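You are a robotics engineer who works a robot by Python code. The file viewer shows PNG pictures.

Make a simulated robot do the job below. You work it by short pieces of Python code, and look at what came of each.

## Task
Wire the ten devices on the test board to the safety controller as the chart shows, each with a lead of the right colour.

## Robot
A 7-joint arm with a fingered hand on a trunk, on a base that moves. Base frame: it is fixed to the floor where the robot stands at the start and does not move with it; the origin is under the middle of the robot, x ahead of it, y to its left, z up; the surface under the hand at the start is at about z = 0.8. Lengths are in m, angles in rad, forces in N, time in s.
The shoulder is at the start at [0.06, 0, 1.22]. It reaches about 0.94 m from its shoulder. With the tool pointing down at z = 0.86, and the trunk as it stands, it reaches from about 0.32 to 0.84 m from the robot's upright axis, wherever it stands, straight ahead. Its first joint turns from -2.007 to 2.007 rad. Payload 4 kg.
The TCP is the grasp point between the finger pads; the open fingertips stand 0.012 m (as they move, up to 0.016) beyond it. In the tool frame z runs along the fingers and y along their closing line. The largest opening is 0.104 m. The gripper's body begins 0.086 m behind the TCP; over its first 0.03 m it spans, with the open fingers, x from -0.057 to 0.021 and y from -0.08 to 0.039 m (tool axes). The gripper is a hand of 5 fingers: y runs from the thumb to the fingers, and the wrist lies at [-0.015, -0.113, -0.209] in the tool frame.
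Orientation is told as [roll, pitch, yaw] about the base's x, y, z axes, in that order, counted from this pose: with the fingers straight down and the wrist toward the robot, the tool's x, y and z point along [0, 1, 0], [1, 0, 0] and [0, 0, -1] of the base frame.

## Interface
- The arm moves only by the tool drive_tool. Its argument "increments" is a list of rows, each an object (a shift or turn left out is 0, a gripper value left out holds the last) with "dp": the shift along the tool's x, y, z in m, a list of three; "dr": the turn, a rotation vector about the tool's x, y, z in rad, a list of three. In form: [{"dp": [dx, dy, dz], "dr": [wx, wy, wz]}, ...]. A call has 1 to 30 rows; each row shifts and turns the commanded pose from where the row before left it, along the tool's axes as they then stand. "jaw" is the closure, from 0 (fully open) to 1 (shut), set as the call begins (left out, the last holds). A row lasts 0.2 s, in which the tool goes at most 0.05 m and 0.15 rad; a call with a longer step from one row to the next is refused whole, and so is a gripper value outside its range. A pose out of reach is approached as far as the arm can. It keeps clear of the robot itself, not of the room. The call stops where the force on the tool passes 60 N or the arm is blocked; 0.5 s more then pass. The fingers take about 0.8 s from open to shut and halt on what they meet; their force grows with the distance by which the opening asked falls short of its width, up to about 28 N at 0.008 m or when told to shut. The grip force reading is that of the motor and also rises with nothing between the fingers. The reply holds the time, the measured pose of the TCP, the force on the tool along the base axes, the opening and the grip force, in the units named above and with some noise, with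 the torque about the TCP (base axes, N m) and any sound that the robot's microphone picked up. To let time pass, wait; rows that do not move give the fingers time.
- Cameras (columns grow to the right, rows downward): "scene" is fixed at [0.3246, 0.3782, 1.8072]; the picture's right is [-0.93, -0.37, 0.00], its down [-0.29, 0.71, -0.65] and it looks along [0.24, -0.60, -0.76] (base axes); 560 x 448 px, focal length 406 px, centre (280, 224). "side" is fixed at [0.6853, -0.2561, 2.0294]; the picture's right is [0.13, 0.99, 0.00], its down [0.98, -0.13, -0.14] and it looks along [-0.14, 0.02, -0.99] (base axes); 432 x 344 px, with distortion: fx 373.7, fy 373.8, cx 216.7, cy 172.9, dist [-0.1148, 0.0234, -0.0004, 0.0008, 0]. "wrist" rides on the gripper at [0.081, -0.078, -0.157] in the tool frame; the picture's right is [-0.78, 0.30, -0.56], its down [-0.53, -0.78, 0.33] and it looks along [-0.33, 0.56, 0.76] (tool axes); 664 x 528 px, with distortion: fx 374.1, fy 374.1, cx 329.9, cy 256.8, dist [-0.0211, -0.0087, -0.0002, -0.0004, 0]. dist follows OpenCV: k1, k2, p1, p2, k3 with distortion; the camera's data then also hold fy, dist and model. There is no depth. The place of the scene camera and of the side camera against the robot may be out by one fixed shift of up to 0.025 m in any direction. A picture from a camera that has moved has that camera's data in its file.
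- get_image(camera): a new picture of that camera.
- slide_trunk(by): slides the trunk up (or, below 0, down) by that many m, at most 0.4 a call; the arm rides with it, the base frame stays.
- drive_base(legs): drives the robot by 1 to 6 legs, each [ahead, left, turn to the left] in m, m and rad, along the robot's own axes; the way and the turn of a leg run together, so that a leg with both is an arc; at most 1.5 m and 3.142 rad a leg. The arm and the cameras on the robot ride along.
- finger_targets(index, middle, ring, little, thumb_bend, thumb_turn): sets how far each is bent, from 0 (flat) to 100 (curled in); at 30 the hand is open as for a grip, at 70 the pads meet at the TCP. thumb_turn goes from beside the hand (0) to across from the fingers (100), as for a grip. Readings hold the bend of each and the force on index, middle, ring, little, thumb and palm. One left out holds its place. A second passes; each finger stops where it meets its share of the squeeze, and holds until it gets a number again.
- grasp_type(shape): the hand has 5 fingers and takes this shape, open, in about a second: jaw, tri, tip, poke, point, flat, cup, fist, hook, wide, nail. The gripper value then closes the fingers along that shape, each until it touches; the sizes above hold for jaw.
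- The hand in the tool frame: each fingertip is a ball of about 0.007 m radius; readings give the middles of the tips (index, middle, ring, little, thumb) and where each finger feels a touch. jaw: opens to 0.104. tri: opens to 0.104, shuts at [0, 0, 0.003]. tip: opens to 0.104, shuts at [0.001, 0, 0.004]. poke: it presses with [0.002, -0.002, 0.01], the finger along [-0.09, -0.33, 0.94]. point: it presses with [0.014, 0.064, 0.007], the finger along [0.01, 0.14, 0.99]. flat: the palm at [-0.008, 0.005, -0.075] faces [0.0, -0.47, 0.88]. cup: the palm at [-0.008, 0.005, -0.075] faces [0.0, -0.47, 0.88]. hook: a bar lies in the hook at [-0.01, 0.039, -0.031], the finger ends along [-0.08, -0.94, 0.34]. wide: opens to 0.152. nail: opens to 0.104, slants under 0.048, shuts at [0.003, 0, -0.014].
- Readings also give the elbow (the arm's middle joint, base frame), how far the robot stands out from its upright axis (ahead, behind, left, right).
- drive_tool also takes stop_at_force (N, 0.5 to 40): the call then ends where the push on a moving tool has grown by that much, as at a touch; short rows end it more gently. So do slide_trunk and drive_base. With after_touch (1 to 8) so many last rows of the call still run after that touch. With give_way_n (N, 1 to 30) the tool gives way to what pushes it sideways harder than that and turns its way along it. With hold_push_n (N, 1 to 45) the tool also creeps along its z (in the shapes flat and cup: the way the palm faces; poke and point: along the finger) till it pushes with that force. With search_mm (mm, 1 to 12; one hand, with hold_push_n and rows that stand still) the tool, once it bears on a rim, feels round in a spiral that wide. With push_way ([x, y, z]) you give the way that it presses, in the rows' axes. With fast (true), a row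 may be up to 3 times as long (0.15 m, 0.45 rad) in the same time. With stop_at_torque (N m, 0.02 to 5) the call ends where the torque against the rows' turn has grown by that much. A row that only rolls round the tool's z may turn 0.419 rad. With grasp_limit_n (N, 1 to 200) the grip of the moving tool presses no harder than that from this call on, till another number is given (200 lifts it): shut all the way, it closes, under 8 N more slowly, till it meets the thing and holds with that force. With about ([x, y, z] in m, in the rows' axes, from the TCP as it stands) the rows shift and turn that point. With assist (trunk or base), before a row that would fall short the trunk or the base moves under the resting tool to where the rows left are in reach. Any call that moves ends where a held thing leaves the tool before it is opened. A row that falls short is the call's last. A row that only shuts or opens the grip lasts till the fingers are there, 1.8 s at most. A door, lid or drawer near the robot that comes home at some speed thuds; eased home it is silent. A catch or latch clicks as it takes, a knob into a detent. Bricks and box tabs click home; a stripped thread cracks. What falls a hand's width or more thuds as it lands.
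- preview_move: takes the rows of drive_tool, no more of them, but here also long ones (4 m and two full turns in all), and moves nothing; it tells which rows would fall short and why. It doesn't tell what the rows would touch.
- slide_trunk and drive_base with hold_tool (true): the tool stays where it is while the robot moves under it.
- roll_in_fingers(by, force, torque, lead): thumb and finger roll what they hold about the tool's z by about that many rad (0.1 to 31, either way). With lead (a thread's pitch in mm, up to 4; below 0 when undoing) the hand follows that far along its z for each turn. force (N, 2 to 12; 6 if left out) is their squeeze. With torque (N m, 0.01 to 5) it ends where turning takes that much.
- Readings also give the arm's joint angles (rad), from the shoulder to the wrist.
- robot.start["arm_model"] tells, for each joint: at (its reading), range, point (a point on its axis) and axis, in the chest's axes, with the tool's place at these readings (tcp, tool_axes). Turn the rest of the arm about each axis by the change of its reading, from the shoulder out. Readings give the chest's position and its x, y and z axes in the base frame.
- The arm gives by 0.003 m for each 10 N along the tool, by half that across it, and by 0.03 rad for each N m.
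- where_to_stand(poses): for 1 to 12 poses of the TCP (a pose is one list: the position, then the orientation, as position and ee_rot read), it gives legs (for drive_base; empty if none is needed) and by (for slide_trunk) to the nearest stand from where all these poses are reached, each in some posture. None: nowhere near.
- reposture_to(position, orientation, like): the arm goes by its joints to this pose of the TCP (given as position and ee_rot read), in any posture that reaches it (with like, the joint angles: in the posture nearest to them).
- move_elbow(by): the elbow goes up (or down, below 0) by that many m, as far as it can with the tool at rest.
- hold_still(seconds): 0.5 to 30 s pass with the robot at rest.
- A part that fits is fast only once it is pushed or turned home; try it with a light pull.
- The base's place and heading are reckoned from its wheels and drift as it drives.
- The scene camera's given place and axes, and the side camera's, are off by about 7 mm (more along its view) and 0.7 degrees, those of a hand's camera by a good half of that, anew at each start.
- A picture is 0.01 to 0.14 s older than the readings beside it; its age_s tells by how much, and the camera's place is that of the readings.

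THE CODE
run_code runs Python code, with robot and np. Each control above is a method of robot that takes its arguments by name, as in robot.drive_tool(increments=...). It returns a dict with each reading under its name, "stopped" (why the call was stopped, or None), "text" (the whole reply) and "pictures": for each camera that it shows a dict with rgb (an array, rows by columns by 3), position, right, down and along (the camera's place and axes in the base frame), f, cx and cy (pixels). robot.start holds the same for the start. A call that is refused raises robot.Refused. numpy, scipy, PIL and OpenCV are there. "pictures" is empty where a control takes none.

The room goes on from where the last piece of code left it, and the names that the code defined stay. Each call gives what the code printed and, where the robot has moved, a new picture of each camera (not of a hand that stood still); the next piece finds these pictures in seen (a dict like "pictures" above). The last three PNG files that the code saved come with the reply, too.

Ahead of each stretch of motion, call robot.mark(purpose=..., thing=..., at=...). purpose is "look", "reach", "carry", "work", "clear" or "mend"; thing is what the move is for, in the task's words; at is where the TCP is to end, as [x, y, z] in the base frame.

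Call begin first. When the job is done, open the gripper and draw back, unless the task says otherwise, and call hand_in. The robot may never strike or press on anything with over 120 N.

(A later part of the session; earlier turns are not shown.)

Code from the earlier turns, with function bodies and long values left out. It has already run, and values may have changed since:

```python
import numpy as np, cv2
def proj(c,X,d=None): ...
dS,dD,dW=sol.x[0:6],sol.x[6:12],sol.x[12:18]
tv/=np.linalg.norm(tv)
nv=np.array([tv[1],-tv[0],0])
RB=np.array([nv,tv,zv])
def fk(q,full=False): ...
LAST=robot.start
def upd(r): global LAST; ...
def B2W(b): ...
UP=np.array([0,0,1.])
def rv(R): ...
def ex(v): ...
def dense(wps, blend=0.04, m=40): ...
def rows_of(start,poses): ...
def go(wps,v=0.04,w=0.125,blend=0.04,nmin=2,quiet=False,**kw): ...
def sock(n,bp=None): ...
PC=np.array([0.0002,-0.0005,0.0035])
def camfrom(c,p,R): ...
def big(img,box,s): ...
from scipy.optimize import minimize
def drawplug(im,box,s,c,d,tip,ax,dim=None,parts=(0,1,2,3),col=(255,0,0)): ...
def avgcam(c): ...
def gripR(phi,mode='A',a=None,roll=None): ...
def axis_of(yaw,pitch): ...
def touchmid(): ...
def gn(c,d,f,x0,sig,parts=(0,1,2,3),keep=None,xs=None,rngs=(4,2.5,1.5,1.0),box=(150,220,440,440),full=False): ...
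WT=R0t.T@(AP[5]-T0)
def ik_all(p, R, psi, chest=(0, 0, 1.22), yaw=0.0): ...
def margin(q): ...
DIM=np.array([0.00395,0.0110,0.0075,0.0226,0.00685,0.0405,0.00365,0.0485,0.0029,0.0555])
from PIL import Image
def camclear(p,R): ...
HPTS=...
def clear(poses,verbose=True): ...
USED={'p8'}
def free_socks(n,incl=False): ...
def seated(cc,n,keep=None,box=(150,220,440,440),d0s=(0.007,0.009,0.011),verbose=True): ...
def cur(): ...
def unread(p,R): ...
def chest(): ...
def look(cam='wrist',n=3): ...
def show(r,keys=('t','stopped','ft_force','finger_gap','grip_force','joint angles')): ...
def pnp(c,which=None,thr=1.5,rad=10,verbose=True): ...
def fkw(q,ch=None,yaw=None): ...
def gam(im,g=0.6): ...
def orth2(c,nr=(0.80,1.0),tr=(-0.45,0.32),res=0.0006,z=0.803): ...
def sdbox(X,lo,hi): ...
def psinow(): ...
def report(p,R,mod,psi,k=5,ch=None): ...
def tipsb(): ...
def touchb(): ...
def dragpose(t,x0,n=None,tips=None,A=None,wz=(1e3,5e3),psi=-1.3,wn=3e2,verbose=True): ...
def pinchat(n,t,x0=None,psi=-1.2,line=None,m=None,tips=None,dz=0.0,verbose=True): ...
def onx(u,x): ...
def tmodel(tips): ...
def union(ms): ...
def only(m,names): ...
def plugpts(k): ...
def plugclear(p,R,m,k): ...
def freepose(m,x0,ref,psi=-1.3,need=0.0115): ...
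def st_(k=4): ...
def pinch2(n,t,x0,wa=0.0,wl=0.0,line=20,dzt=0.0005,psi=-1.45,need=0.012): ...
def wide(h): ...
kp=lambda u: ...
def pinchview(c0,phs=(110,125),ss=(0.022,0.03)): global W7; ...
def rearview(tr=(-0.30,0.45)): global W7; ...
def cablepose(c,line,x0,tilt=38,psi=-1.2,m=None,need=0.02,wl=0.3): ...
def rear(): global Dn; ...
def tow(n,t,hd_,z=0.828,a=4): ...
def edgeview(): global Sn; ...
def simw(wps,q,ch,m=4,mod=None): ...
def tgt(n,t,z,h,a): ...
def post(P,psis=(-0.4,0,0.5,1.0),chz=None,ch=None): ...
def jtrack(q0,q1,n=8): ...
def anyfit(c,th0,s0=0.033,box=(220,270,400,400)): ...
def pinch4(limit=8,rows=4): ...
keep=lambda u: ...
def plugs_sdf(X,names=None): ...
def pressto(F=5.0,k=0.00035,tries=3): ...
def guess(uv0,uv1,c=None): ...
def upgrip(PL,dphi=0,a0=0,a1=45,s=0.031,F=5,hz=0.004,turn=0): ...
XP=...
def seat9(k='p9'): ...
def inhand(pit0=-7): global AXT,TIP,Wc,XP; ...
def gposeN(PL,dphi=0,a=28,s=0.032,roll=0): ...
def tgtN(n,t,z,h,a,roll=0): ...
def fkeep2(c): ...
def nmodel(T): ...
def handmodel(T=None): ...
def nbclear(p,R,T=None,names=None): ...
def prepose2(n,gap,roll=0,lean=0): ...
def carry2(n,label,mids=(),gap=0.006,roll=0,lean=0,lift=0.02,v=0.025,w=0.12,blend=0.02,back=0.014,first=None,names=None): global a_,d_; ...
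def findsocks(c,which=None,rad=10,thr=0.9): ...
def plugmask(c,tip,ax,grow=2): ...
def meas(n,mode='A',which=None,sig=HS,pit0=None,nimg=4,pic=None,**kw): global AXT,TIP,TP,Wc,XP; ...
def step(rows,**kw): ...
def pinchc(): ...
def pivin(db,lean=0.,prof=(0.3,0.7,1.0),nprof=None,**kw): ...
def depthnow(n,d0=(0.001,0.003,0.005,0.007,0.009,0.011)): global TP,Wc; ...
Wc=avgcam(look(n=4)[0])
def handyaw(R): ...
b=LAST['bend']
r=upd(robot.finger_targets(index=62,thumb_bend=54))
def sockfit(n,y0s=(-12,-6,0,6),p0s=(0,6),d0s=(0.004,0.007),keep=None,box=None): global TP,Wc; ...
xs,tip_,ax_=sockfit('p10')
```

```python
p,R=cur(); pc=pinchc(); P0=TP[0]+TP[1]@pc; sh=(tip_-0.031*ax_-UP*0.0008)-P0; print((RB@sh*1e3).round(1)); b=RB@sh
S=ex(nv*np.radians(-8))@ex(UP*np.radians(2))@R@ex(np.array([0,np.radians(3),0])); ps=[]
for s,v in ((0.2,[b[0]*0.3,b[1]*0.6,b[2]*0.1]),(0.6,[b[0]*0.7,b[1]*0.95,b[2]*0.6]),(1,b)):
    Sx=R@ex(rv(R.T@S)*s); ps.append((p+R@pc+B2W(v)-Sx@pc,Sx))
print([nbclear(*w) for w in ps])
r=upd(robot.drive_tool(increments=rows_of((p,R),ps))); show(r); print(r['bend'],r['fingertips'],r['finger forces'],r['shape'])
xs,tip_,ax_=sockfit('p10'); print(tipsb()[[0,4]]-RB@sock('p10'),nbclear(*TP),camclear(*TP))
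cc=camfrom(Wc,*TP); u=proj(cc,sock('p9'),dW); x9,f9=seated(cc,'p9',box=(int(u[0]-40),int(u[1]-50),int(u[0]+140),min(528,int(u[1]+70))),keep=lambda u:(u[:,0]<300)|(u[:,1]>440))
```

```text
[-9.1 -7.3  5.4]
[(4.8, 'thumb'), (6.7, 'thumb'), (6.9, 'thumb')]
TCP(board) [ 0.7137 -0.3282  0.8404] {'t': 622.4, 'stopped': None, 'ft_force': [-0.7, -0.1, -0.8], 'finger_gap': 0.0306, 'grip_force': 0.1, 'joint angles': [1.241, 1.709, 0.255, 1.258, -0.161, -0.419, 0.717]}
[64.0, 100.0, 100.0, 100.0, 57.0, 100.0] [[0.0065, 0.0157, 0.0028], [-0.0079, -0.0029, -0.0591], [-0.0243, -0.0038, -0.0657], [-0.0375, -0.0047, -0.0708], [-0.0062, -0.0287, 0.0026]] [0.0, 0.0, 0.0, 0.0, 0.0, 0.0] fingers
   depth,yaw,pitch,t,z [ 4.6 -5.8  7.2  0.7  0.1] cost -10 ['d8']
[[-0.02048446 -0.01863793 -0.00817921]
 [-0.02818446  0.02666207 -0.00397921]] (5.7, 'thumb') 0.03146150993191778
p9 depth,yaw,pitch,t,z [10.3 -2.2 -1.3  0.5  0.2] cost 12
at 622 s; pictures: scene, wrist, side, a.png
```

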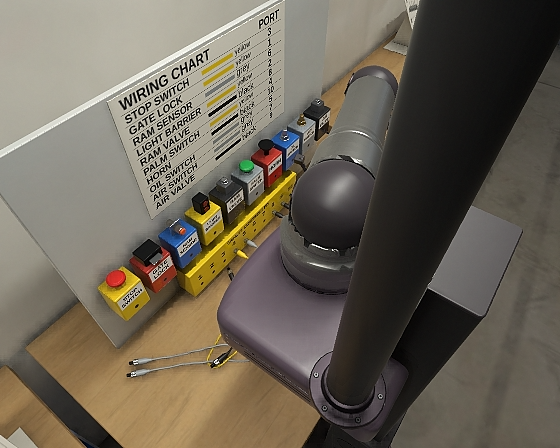

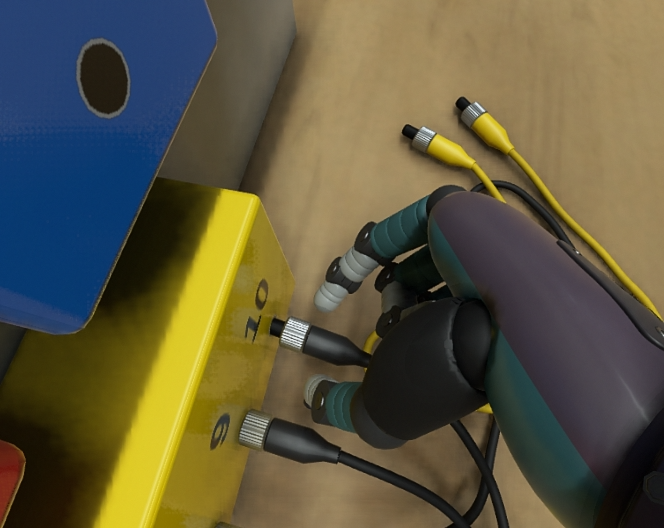

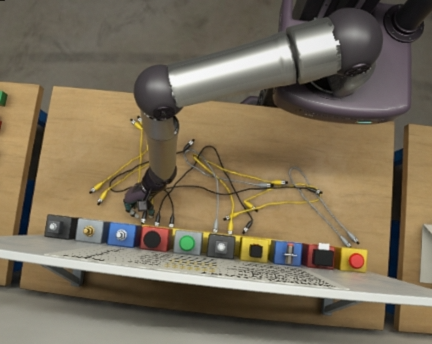

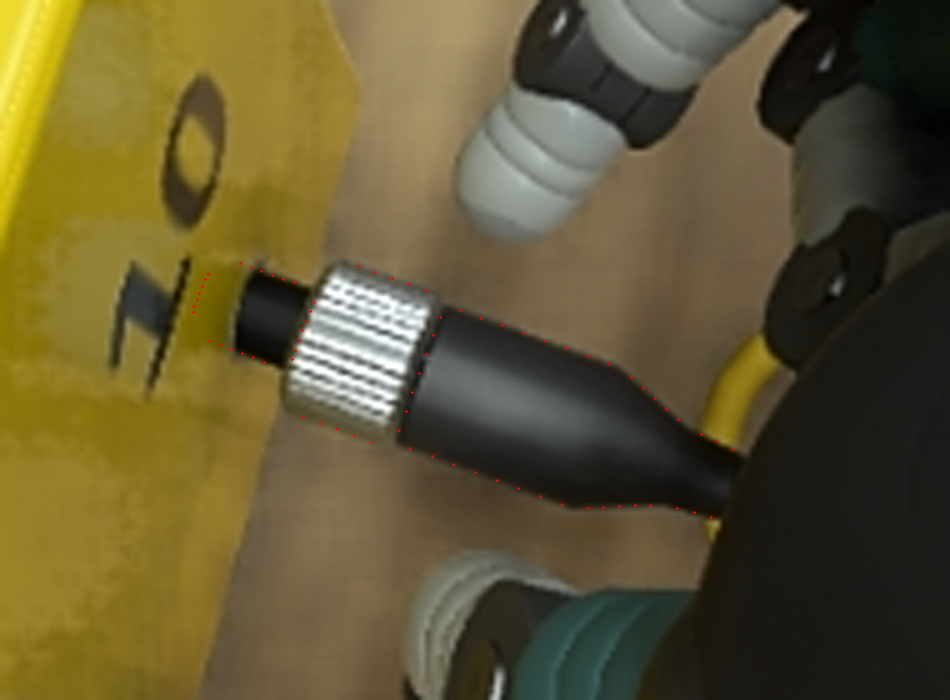

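```python
p,R=cur(); off=p-TP[0]; Rg=gripR(-4,'A',37); g=tip_-0.031*ax_-UP*0.0008-Rg@PC+off
r=go([(p+UP*0.016-nv*0.003,R),(g+UP*0.036-nv*0.008-tv*0.004,Rg)],v=0.015,blend=0.008)
if not r['stopped']:
    r=upd(robot.grasp_type(shape='tip')); print(r['finger forces'],r['fingertips'][4])
    r=upd(robot.drive_tool(increments=[dict(dp=[0,0,0])],jaw=0.78,grasp_limit_n=12))
    r=go([(g+UP*0.02-nv*0.002,Rg),(g+UP*0.003,Rg)],v=0.01,blend=0.005); print(touchb())
    xs,tip_,ax_=sockfit('p10',y0s=(-8,-3),p0s=(6,),d0s=(0.0045,)); print(tipsb()[[0,4]]-RB@sock('p10'),nbclear(*TP),camclear(*TP))
```

```text
rows 5 err mm [-0.8 -0.8 -1.6] deg 0.16
TCP(board) [ 0.7031 -0.3258  0.8786] {'t': 624.0, 'stopped': None, 'ft_force': [0.6, -1.3, 0.0], 'finger_gap': 0.0314, 'grip_force': 0.0, 'joint angles': [1.204, 1.658, 0.202, 1.442, -0.091, -0.792, 0.649]}
[0.0, 0.0, 0.1, 0.0, 0.0, 0.1] [-0.0004, -0.058, 0.002]
rows 6 err mm [ 1.4 -0.8  0.6] deg 0.47
TCP(board) [ 0.7133 -0.3217  0.8478] {'t': 628.2, 'stopped': None, 'ft_force': [0.4, 0.9, -0.3], 'finger_gap': 0.0229, 'grip_force': 0.0, 'joint angles': [1.175, 1.749, 0.209, 1.346, -0.073, -0.798, 0.648]}
[]
no socket seen
   depth,yaw,pitch,t,z [ 5.8 -5.1  7.6  0.8  0.1] cost 5 []
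[[-0.02528446 -0.01463793 -0.00167921]
 [-0.02388446  0.02396207 -0.00117921]] (3.5, 'thumb') 0.03852573865687149
at 628 s; pictures: scene, wrist, side, a.png
```

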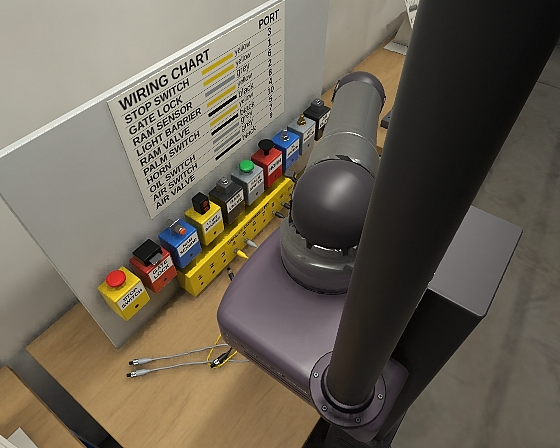

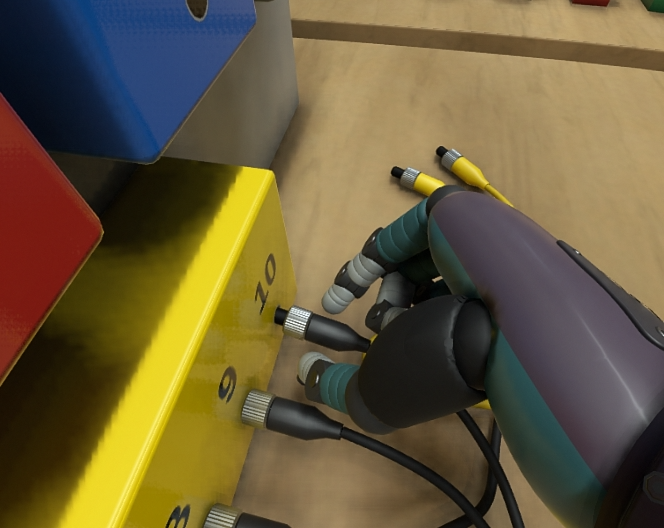

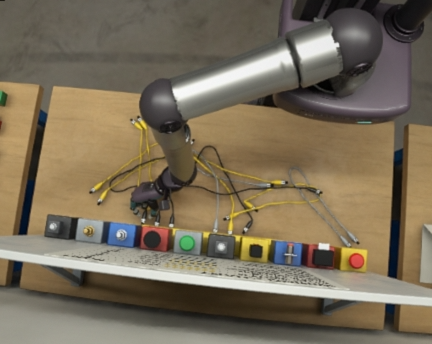

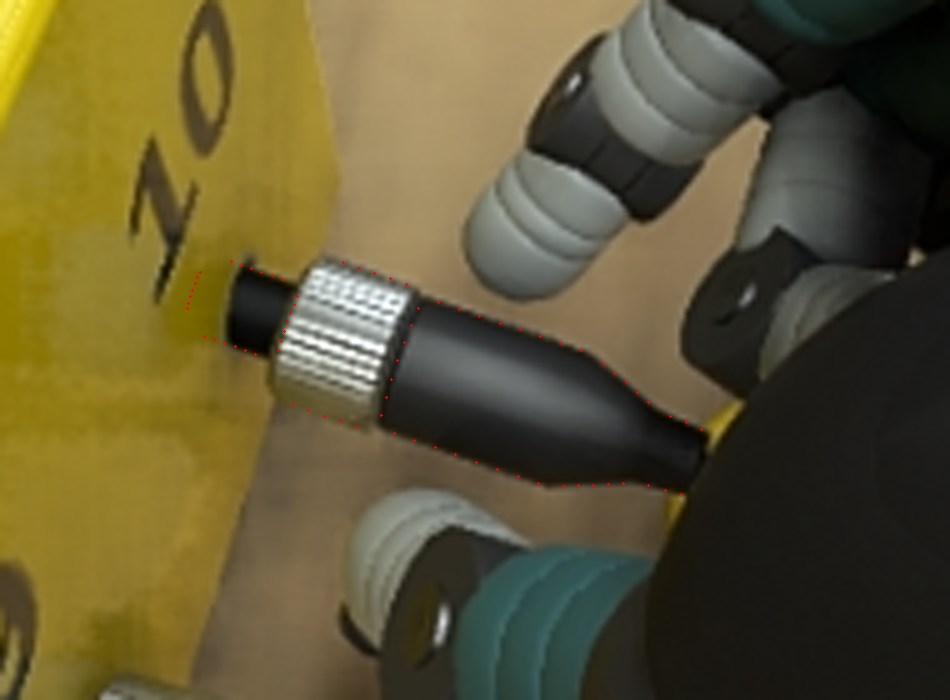

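```python
r=step([[-0.001,-0.0012,-0.0032]])
r=step([[0,0,0]]*2,jaw=1.0,grasp_limit_n=12); print(r['finger forces'],r['finger_gap'])
if r['grip_force']>9 and touchmid() is not None:
    r=step([[0.001,-0.0012,0.0018],[0.002,-0.0012,0.0015],[0.003,-0.0002,0.0003],[0.003,0,0],[0.003,0,0],[0.0025,0,0]],jaw=1.0,grasp_limit_n=13,stop_at_force=15)
    c=look(n=3)[0]; Image.fromarray(big(c['rgb'],(220,270,380,380),5)).save('a.png')
```

```text
adv [-2.5  1.6 -2.7] F [ 0.2 -0.3  0.5] grip 0.1 None HEARD None
adv [ 1.5 -2.2  0.2] F [ 0.3 -1.4  0.1] grip 11.5 None HEARD None
   idx [  2.7 -11.9  -3.5] thb [ 1.8 13.3 -2.3] touch [ 2.7 -7.7 -2.3] [ 0.4  6.9 -1.7]
[11.7, 0.0, 0.1, 0.1, 10.6, 0.1] 0.0115
adv [ 8.1 -3.   1.4] F [-10.9  -0.6  -1. ] grip 13.2 None HEARD snap
   idx [  2.7 -11.9  -3.5] thb [-0.8 12.7 -3.9] touch [ 2.7 -7.7 -1.9] [-2.1  7.  -2.8]
at 632 s; pictures: scene, wrist, side, a.png
```

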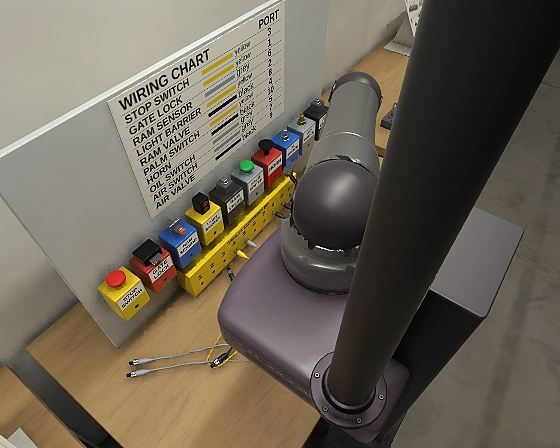

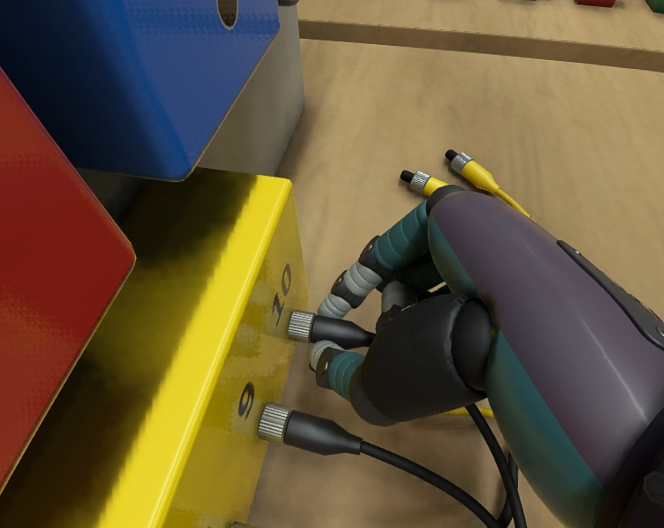

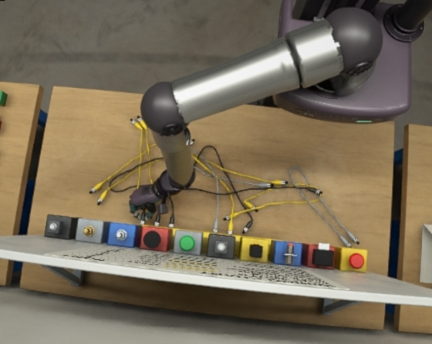

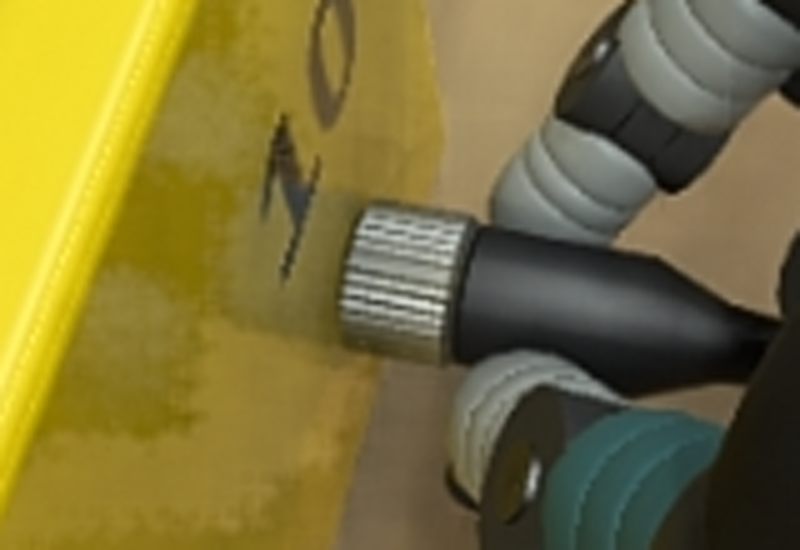

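```python
USED.add('p10')
def letgo(label,unload=0.009,jaw=0.78,up=0.03,back=0.015):
    p,R=cur(); robot.mark(purpose='clear',thing=label,at=[float(x) for x in p+UP*up-nv*back])
    r=upd(robot.drive_tool(increments=[dict(dp=list(R.T@(-nv*unload/2)))]*2))
    r=upd(robot.drive_tool(increments=[dict(dp=[0,0,0])],jaw=jaw)); return r
r=letgo('black lead in port 10'); p,R=cur()
r=go([(p+UP*0.028-nv*0.012,R),(p+UP*0.05-nv*0.05,R)],v=0.02,blend=0.012)
Wh=avgcam(look(n=5)[0]); p_,R_,o=pnp(Wh,free_socks('p10')); cc=camfrom(Wh,p_,R_)
for k in ('p10','p9','p8'):
    u=proj(cc,sock(k),dW)
    if u[1]<500: x,f=seated(cc,k,box=(int(max(0,u[0]-40)),int(u[1]-50),int(u[0]+120),min(528,int(u[1]+60))))
```

```text
rows 6 err mm [ 0.6 -1.3 -0.7] deg 0.0
TCP(board) [ 0.668  -0.3262  0.8974] {'t': 636.4, 'stopped': None, 'ft_force': [0.4, 0.2, 0.0], 'finger_gap': 0.023, 'grip_force': 0.1, 'joint angles': [1.267, 1.6, 0.173, 1.553, -0.157, -0.846, 0.686]}
pnp ['d8', 'd9'] shift mm [-0.8 -0.2 -0.3] mrad [ 1.1 -0.3 -1.3] max res 0.2
p10 depth,yaw,pitch,t,z [10.6 -2.5 -2.1  0.6 -0.1] cost -5
p9 depth,yaw,pitch,t,z [10.5 -2.3 -1.3  0.8 -0. ] cost -5
at 636 s; pictures: scene, wrist, side
```

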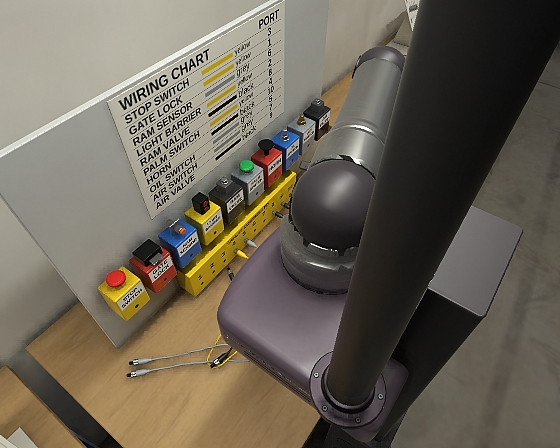

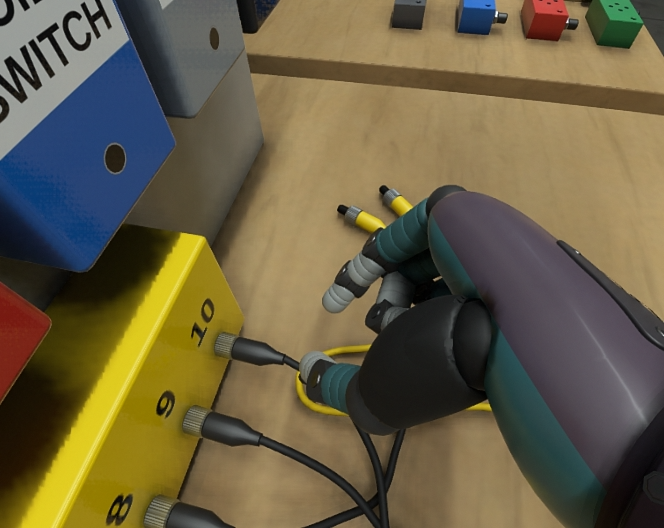

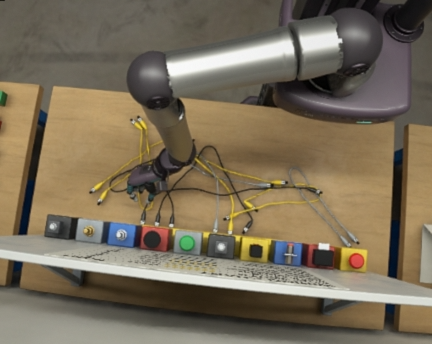

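```python
def simpath(wps,q,ch,m=8,show_=True,yaw=None):
    yaw=chest()[1] if yaw is None else yaw; p0,R0,_=fkw(q,ch,yaw); worst={'margin':9,'elbow-board':9,'hand':9,'chest':9}
    for i,(p1,R1) in enumerate(wps):
        mm=9; eb=9; hc=9; cc_=9; dq=0
        for s in np.linspace(0,1,m+1)[1:]:
            p=p0+(p1-p0)*s; R=ex(rv(R1@R0.T)*s)@R0; q0_=q.copy()
            for it in range(14):
                pp,RR,pts=fkw(q,ch,yaw); _,_,_,axs=fk(q,True); axs=axs@ex(UP*yaw).T
                J=np.vstack([np.cross(axs,pp-pts).T,axs.T]); e=np.r_[p-pp,rv(R@RR.T)]
                q=q+np.linalg.pinv(J,rcond=1e-3)@e*0.5
            mm=min(mm,margin(q)); dq=max(dq,np.abs(q-q0_).max()); E=RB@pts[3]; Wr=RB@(p+R@WT); A=E+(Wr-E)*np.linspace(0,1,8)[:,None]
            eb=min(eb,(sdbox(A,(0.80,-0.577,0.8),(0.816,0.342,1.44))-0.055).min(),(sdbox(A,(0.742,-0.545,0.965),(0.8,0.308,1.095))-0.047).min()); hc=min(hc,clear([(p,R)],False))
            cb=RB@ch; X=np.vstack([A[2:],[RB@(p+R@x) for x,_,_ in HPTS]]); cc_=min(cc_,(sdbox(X,(cb[0]-0.13,cb[1]-0.125,cb[2]-0.19),(cb[0]+0.14,cb[1]+0.125,cb[2]-0.09))-0.047).min())
        if show_: print(i,(RB@p1).round(3),q.round(2),'margin %.2f step %.2f'%(mm,dq),'E',E.round(2),'W',Wr.round(2),'arm/board %.3f hand %.3f chest %.3f'%(eb,hc,cc_))
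        p0,R0=p1,R1
    return q
q=np.array(LAST['joint angles']); CHW,YW=chest()
A_=tgt(0.62,-0.27,1.02,0,20); qa=simpath([A_],q,CHW)
ch2=CHW-UP*0.28; qb=simpath([(A_[0]+UP*0.28,A_[1])],qa,CHW)
WK=[tgt(0.63,-0.08,1.10,0,0),tgt(0.63,0.15,1.10,5,0),tgt(0.68,0.41,1.05,14,15),tgt(0.86,0.43,1.0,14,26)]
simpath(WK,qb,ch2);
```

```text
0 [ 0.619 -0.271  1.023] [ 1.1   1.12  0.06  2.04  0.13 -0.73  0.47] margin 0.61 step 0.07 E [ 0.52 -0.17  1.57] W [ 0.53 -0.16  1.22] arm/board 0.158 hand 0.090 chest 0.113
0 [ 0.619 -0.271  1.303] [ 0.68  0.22 -0.39  2.19  0.37  0.04  0.3 ] margin 0.43 step 0.25 E [0.44 0.06 1.75] W [ 0.53 -0.16  1.5 ] arm/board 0.212 hand 0.121 chest 0.108
0 [ 0.63  -0.081  1.103] [-1.29  0.67 -2.02  2.22  0.17  0.8   0.8 ] margin 0.38 step 0.55 E [0.43 0.32 1.41] W [0.61 0.03 1.31] arm/board 0.130 hand 0.068 chest 0.149
1 [0.63  0.149 1.103] [-1.86  1.09 -2.01  2.16  0.37  1.32  1.11] margin 0.10 step 0.10 E [0.29 0.4  1.29] W [0.61 0.26 1.31] arm/board 0.131 hand 0.069 chest 0.127
2 [0.679 0.409 1.053] [-1.95  1.37 -1.75  1.7   0.72  1.47  1.62] margin -0.01 step 0.08 E [0.25 0.42 1.2 ] W [0.59 0.5  1.25] arm/board 0.142 hand 0.060 chest 0.126
3 [0.858 0.429 1.003] [-1.54  1.5  -1.64  1.38  0.87  1.23  1.73] margin 0.06 step 0.05 E [0.39 0.46 1.16] W [0.73 0.51 1.19] arm/board 0.129 hand 0.030 chest 0.195
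at 636 s; pictures: none, as the robot has not moved
```

```python
HP_=np.array([x for x,_,_ in HPTS]+[[0,0,0.005]]); HR_=np.array([r for _,r,_ in HPTS]+[0.02])
def qclear(q,ch,yaw):
    p,R,pts=fkw(q,ch,yaw); X=(p+HP_@R.T)@RB.T; E=RB@pts[3]; Wr=RB@(p+R@WT); S=RB@pts[1]
    A=np.vstack([E+(Wr-E)*np.linspace(0,1,6)[:,None],S+(E-S)*np.array([0.5,0.75])[:,None]]); Y=np.vstack([X,A]); rr=np.r_[HR_,np.full(len(A),0.055)]
    d=min((sdbox(Y,(0.80,-0.577,0.8),(0.816,0.342,1.44))-rr).min(),(sdbox(Y,(0.69,-0.545,0.8),(0.8,0.308,1.095))-rr).min(),(Y[:,2]-0.83-rr).min(),(sdbox(Y,(0.649,0.592,0.8),(0.84,0.9,1.12))-rr).min(),(1.01-Y[:,0]-rr).min())
    cb=RB@ch; Z=np.vstack([X,A[2:6]]); rz=np.r_[HR_,np.full(4,0.05)]
    dc=min((sdbox(Z,(cb[0]-0.13,cb[1]-0.125,cb[2]-0.19),(cb[0]+0.14,cb[1]+0.135,cb[2]-0.07))-rz).min(),(np.linalg.norm(Z-S,axis=1)-0.07-rz).min())
    return d,dc,RB@p
def segcheck(q0,q1,ch,yaw,n=10):
    o=[qclear(q0+(q1-q0)*s,ch,yaw) for s in np.linspace(0,1,n+1)]; X=np.array([x[2] for x in o]); e=X[-1]-X[0]; e/=np.linalg.norm(e)+1e-9
    dev=np.linalg.norm((X-X[0])-np.outer((X-X[0])@e,e),axis=1).max()
    return min(x[0] for x in o[1:-1]),min(x[1] for x in o),dev,min(X[0,2],X[-1,2])-X[:,2].min(),np.linalg.norm(np.diff(X,axis=0),axis=1).sum()
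def viaplan(q0,q2,ch=None,yaw=None,N=4,seed=0,dmin=0.035):
    c0,y0=chest(); ch=c0 if ch is None else ch; yaw=y0 if yaw is None else yaw; rng=np.random.default_rng(seed)
    def cost(qm):
        c=0
        for a,b in ((q0,qm),(qm,q2)):
            d,dc,dev,sink,L=segcheck(a,b,ch,yaw,8); c+=L+0.12*np.linalg.norm(b-a)+30*(max(0,dmin-d)+max(0,0.03-dc)+max(0,dev-0.16)+max(0,sink-0.03))
        return c+30*max(0,dmin-qclear(qm,ch,yaw)[0])+10*max(0,0.15-margin(qm))
    best=None
    for k in range(N):
        s=minimize(cost,(q0+q2)/2+rng.normal(0,0.35,7)*(k>0),method='Powell',options=dict(maxfev=700,xtol=0.02,ftol=0.003))
        if best is None or s.fun<best.fun: best=s
    qm=best.x; print('via',qm.round(2),'cost %.2f'%best.fun,qclear(qm,ch,yaw)[2].round(2),[np.round(segcheck(a,b,ch,yaw),3) for a,b in ((q0,qm),(qm,q2))]); return qm
def repost(q):
    p,R,_=fkw(q); pos,ori=unread(p,R); r=upd(robot.reposture_to(position=pos,orientation=ori,like=[float(x) for x in q])); show(r); return r
q=np.array(LAST['joint angles'])
PB=tgt(0.70,0.43,1.02,14,20); post(PB,psis=(0,-0.5,-1.0)); post(tgt(0.87,0.43,0.98,14,26),psis=(0,-0.5,-1.0))
qB=ik_all(*PB,-0.5,*chest())[0][0]; qm=viaplan(q,qB)
```

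```text
0.0 E [0.53 0.4  1.54] [([-1.09, 1.2, 0.0, 1.54, -0.84, 0.93, -3.05], -0.05), ([-1.09, 1.2, 0.0, 1.54, 2.3, -0.93, 0.09], 0.56)]
   -0.5 E [0.42 0.44 1.51] [([-1.45, 1.28, -0.48, 1.54, -0.21, 0.75, 2.83], 0.17), ([-1.45, 1.28, -0.48, 1.54, 2.94, -0.75, -0.31], -0.07)]
   -1.0 E [0.32 0.45 1.44] [([-1.72, 1.5, -0.89, 1.54, 0.51, 0.81, 2.34], 0.24), ([-1.72, 1.5, -0.89, 1.54, -2.63, -0.81, -0.8], 0.23)]
   0.0 E [0.61 0.36 1.46] [([-0.84, 1.45, -0.0, 1.1, -1.0, 0.96, 3.07], -0.07), ([-0.84, 1.45, -0.0, 1.1, 2.14, -0.96, -0.07], 0.72)]
   -0.5 E [0.54 0.42 1.43] [([-1.09, 1.5, -0.45, 1.1, -0.4, 0.79, 2.82], 0.19), ([-1.09, 1.5, -0.45, 1.1, 2.74, -0.79, -0.33], 0.12)]
   -1.0 E [0.47 0.44 1.38] [([-1.29, 1.66, -0.88, 1.1, 0.29, 0.77, 2.45], 0.55), ([-1.29, 1.66, -0.88, 1.1, -2.85, -0.77, -0.69], 0.01)]
via [-0.77  0.32 -1.58  2.44  1.21  0.75  1.1 ] cost 3.61 [ 0.7  -0.03  1.3 ] [array([0.016, 0.106, 0.123, 0.   , 0.588]), array([-0.011,  0.106,  0.091,  0.   ,  0.577])]
at 636 s; pictures: none, as the robot has not moved
```

```python
q=np.array(LAST['joint angles']); ch,yw=chest()
for qa in (np.array([-0.218,0.733,-0.82,2.34,-0.471,0.305,1.878]),np.array([-0.1,0.45,-0.6,2.36,-0.3,0.5,1.6]),np.array([0.0,0.3,-0.3,2.4,-0.2,0.6,1.3])):
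    print(qclear(qa,ch,yw),np.round(segcheck(q,qa,ch,yw),3)); p,R,_=fkw(qa); print(handyaw(R),np.degrees(np.arcsin(R[2,0])),np.degrees(np.arcsin(R[2,1])))
qa=np.array([-0.218,0.733,-0.82,2.34,-0.471,0.305,1.878])
WK=[(B2W((0.60,0.08,1.32)),gripR(0,'A',-5,0)),(B2W((0.66,0.36,1.33)),gripR(10,'A',10,0)),(B2W((0.76,0.44,1.33)),gripR(14,'A',22))]
qb=simpath(WK,qa,ch); ch2=ch-UP*0.33
qc=simpath([tgt(0.875,0.43,0.97,14,26),tgt(0.875,0.43,0.88,14,26)],qb,ch2)
```

```text
(np.float64(0.09092567273691933), np.float64(0.10264087519003948), array([ 0.56474122, -0.13238689,  1.16580389])) [-0.014  0.103  0.073  0.     0.391]
-19.923938764416924 -6.091119656846064 -0.29380167751496755
(np.float64(0.08057306965317036), np.float64(0.08994268778140117), array([ 0.58139696, -0.05224271,  1.18274318])) [-0.032  0.09   0.064  0.     0.437]
-16.912340438966105 -9.339169036014754 -15.892997529545438
(np.float64(0.07505916938772585), np.float64(0.08519475438551875), array([0.58408086, 0.03825739, 1.19675702])) [-0.061  0.085  0.096  0.     0.531]
1.3110684004509463 -11.8649692214131 -29.133832027535302
0 [0.6  0.08 1.32] [-1.29 -0.09 -0.9   2.35 -0.65  1.29  2.28] margin 0.20 step 0.18 E [0.37 0.08 1.76] W [0.6  0.19 1.53] arm/board 0.136 hand 0.084 chest 0.039
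1 [0.66 0.36 1.33] [-1.52  0.45 -0.61  1.81 -0.33  1.32  2.5 ] margin 0.28 step 0.09 E [0.38 0.26 1.73] W [0.59 0.46 1.53] arm/board 0.163 hand 0.096 chest 0.076
2 [0.76 0.44 1.33] [-1.42  0.68 -0.62  1.51 -0.36  1.21  2.5 ] margin 0.45 step 0.04 E [0.41 0.32 1.68] W [0.64 0.53 1.52] arm/board 0.199 hand 0.062 chest 0.154
0 [0.873 0.429 0.973] [-1.2   0.86 -0.62  1.32 -0.35  1.08  2.42] margin 0.51 step 0.03 E [0.47 0.35 1.31] W [0.74 0.51 1.16] arm/board 0.120 hand 0.030 chest 0.265
1 [0.873 0.429 0.883] [-1.19  1.02 -0.59  1.34 -0.32  0.94  2.52] margin 0.48 step 0.02 E [0.49 0.38 1.27] W [0.74 0.51 1.07] arm/board 0.120 hand 0.030 chest 0.259
at 636 s; pictures: none, as the robot has not moved
```

```python
robot.mark(purpose='look',thing='grey lead behind the board',at=[float(x) for x in tgt(0.875,0.43,0.97,14,26)[0]])
r=go([tgt(0.575,-0.285,0.95,-10,25)],v=0.04)
q=np.array(LAST['joint angles']); sc_=segcheck(q,qa,ch,yw); print(np.round(sc_,3))
if not r['stopped'] and sc_[0]>0.02:
    r=repost(qa)
    if not r['stopped']:
        r=go(WK,v=0.048,w=0.14,blend=0.06); print(psinow())
        if not r['stopped']:
            r=upd(robot.slide_trunk(by=-0.32)); show(r); CHW,YW=chest(); st_()
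```

```text
rows 5 err mm [-0.8  1.3  2.3] deg 0.3
TCP(board) [ 0.5725 -0.2839  0.9554] {'t': 637.8, 'stopped': None, 'ft_force': [0.0, -0.5, -0.5], 'finger_gap': 0.023, 'grip_force': 0.0, 'joint angles': [1.244, 1.361, 0.073, 1.939, 0.065, -0.913, 0.576]}
[0.068 0.097 0.056 0.    0.291]
TCP(board) [ 0.5652 -0.1328  1.1699] {'t': 641.9, 'stopped': None, 'ft_force': [0.8, -0.5, -0.5], 'finger_gap': 0.023, 'grip_force': 0.3, 'joint angles': [-0.237, 0.74, -0.852, 2.339, -0.393, 0.304, 1.794]}
rows 16 err mm [-2.2  0.1 -1.5] deg 0.26
TCP(board) [0.7578 0.4401 1.3285] {'t': 646.4, 'stopped': None, 'ft_force': [0.6, 0.8, 0.3], 'finger_gap': 0.023, 'grip_force': 0.1, 'joint angles': [-1.471, 0.679, -0.695, 1.527, -0.323, 1.208, 2.471]}
-0.41999999999999993
TCP(board) [0.7582 0.4402 1.0116] {'t': 650.8, 'stopped': None, 'ft_force': [0.3, 0.2, 0.6], 'finger_gap': 0.023, 'grip_force': 0.0, 'joint angles': [-1.478, 0.688, -0.707, 1.525, -0.314, 1.204, 2.466]}
x [0.641, 0.527, 1.201, -56.85, 37.381, 29.21] psi -0.43 chest z 1.086 [('flange/sign', 63), ('wrist/sign', 64), ('index/board', 65), ('index_tip/board', 70)] F [0.2 0.3 0.6] ff [0.0, 0.0, 0.1, 0.0, 0.0, 0.0]
at 651 s; pictures: scene, wrist, side
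```

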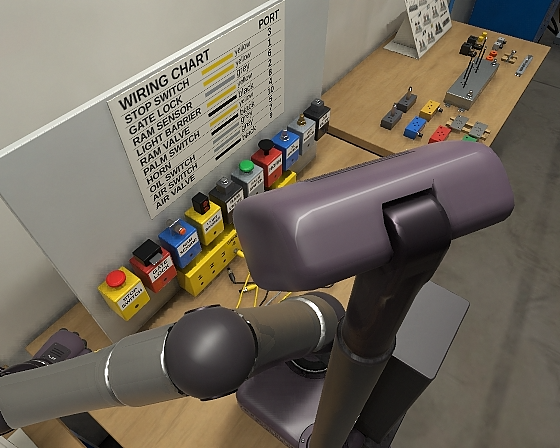

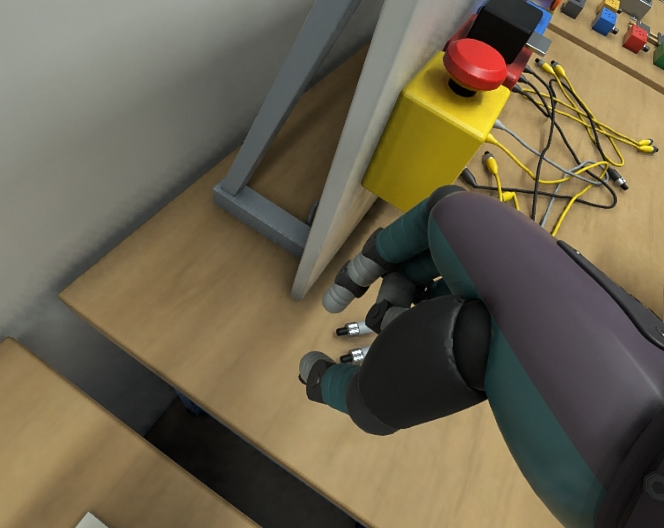

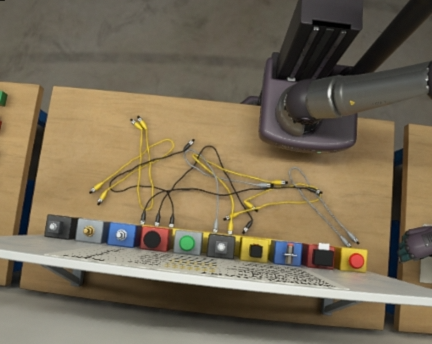

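```python
T_=tgt(0.875,0.425,0.97,14,26); MC_=tmodel(np.array(LAST['fingertips'])); print(min(report(p,R,MC_,-0.5,1)[0][::-1] for p,R in dense([cur(),T_],m=8)))
r=go([T_],v=0.03); st_()
W7=avgcam(look(n=8)[0]); Image.fromarray(gam(big(W7['rgb'],(60,0,460,330),3),0.55)).save('a.png'); Image.fromarray(orth2(W7,tr=(-0.2,0.42),res=0.0005)).save('b.png')
```

```text
(33, 'palm/board')
rows 6 err mm [-2. -0. -1.] deg 0.17
TCP(board) [0.8715 0.4241 0.9721] {'t': 653.3, 'stopped': None, 'ft_force': [0.0, -0.8, 0.0], 'finger_gap': 0.023, 'grip_force': 0.2, 'joint angles': [-1.243, 0.874, -0.696, 1.361, -0.288, 1.035, 2.386]}
x [0.742, 0.507, 1.155, -53.904, 36.08, 33.717] psi -0.51 chest z 1.086 [('palm/board', 33), ('ring/board', 34), ('middle/board', 38), ('little/board', 40)] F [ 0.2 -0.8  0. ] ff [0.1, 0.0, 0.1, 0.0, 0.0, 0.0]
at 653 s; pictures: scene, wrist, side, a.png, b.png
```

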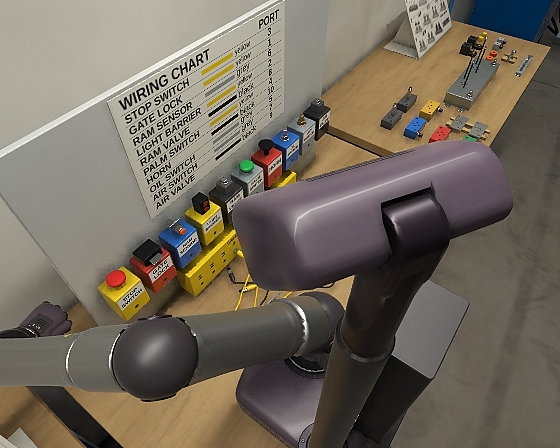

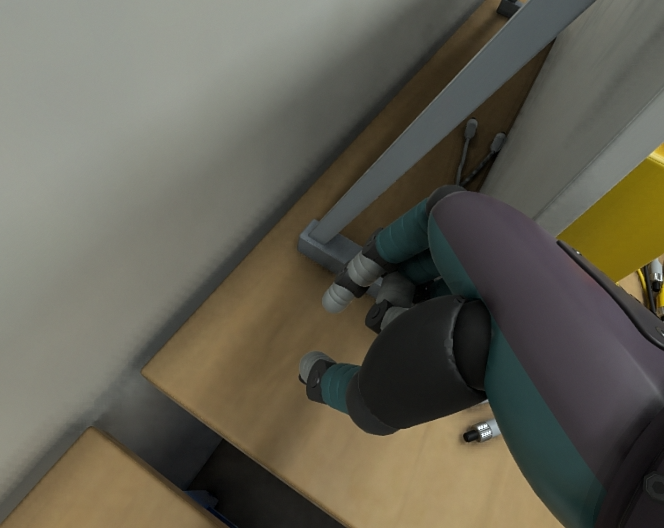

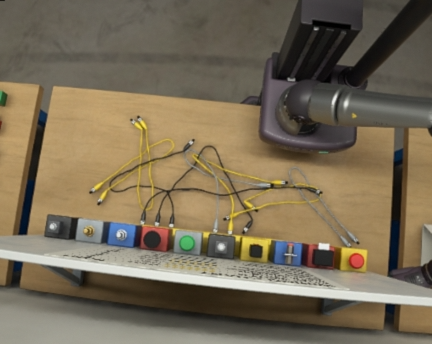

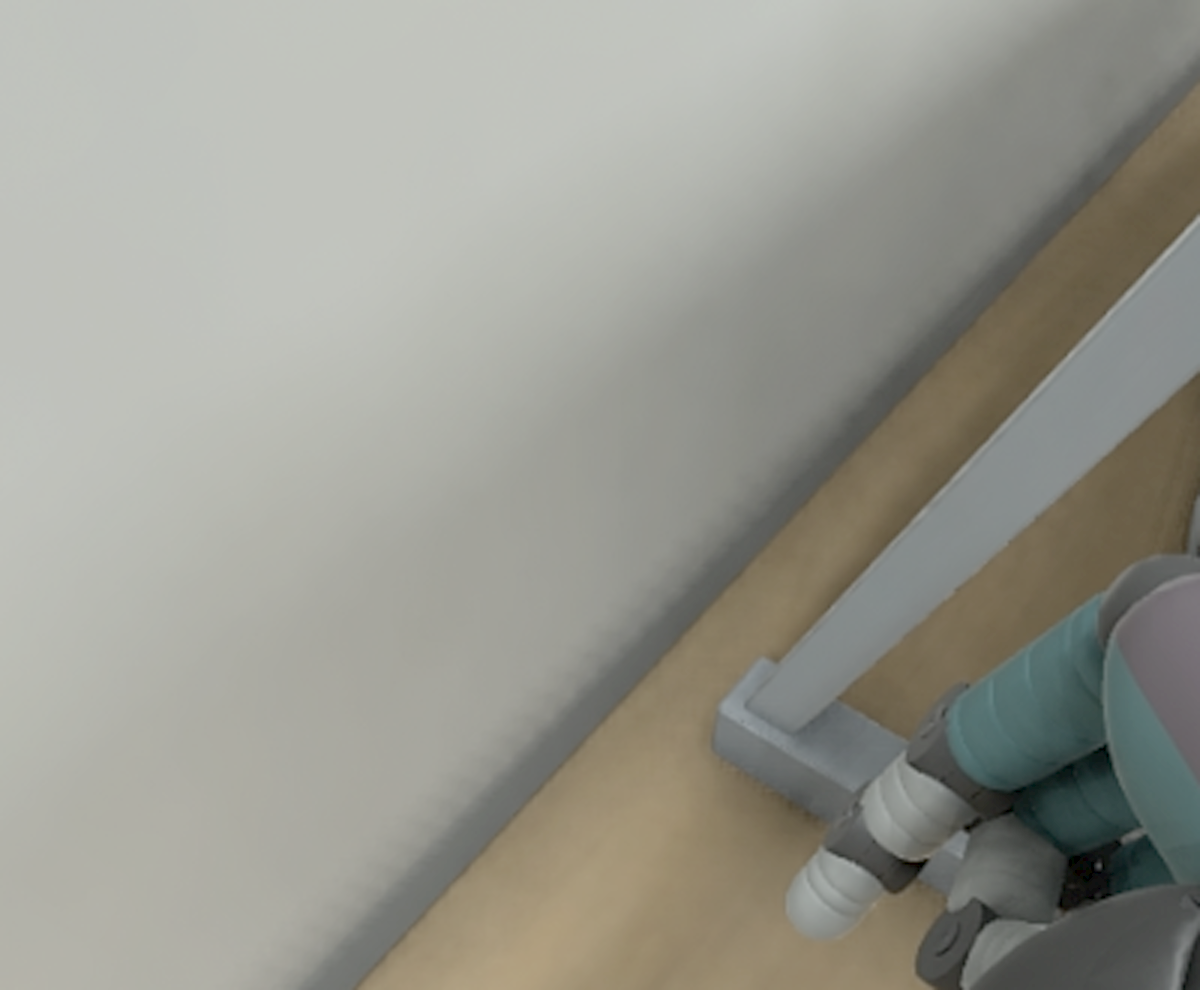

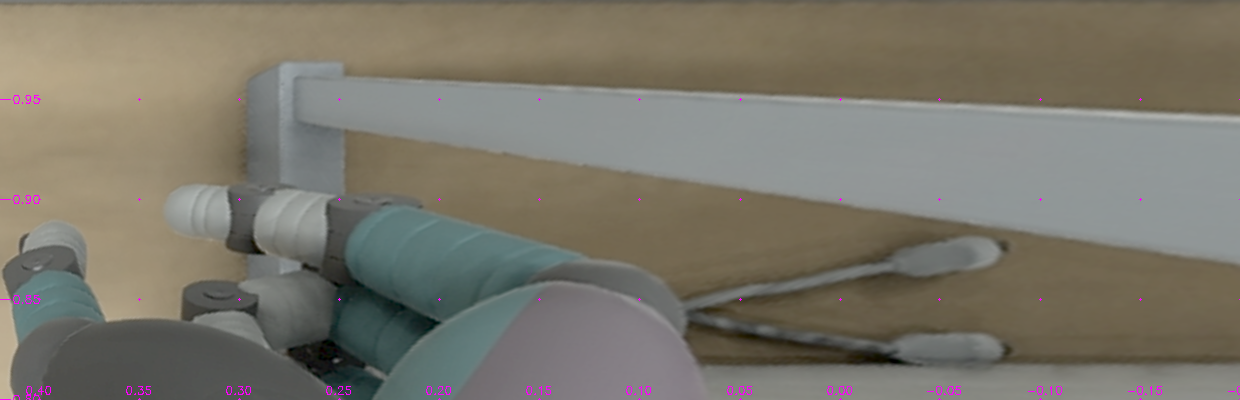

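```python
T_=tgt(0.855,0.415,0.90,8,8); print(min(report(p,R,MC_,-0.5,1)[0][::-1] for p,R in dense([cur(),T_],m=8)))
Wv1=W7
r=go([T_],v=0.025); st_()
W7=avgcam(look(n=8)[0]); u=proj(W7,B2W((0.85,0.2,0.805)),dW); box=(int(u[0]-110),int(max(0,u[1]-110)),int(u[0]+90),int(u[1]+110)); Image.fromarray(gam(big(W7['rgb'],box,5),0.5)).save('a.png'); Image.fromarray(orth2(W7,tr=(-0.12,0.36),res=0.0004)).save('b.png')
```

```text
(30, 'wrist/sign')
rows 5 err mm [ 1.8  1.3 -1. ] deg 0.51
TCP(board) [0.8562 0.4157 0.9024] {'t': 654.8, 'stopped': None, 'ft_force': [-0.4, 0.2, 0.4], 'finger_gap': 0.023, 'grip_force': 0.2, 'joint angles': [-1.059, 1.019, -0.552, 1.161, -0.138, 1.286, 2.218]}
x [0.798, 0.519, 1.109, -73.703, 41.229, 11.101] psi -0.47 chest z 1.087 [('wrist/sign', 29), ('palm/board', 32), ('ring/board', 34), ('middle/board', 37)] F [-0.4  0.1  0.4] ff [0.0, 0.0, 0.0, 0.1, 0.0, 0.1]
at 655 s; pictures: scene, wrist, side, a.png, b.png
```

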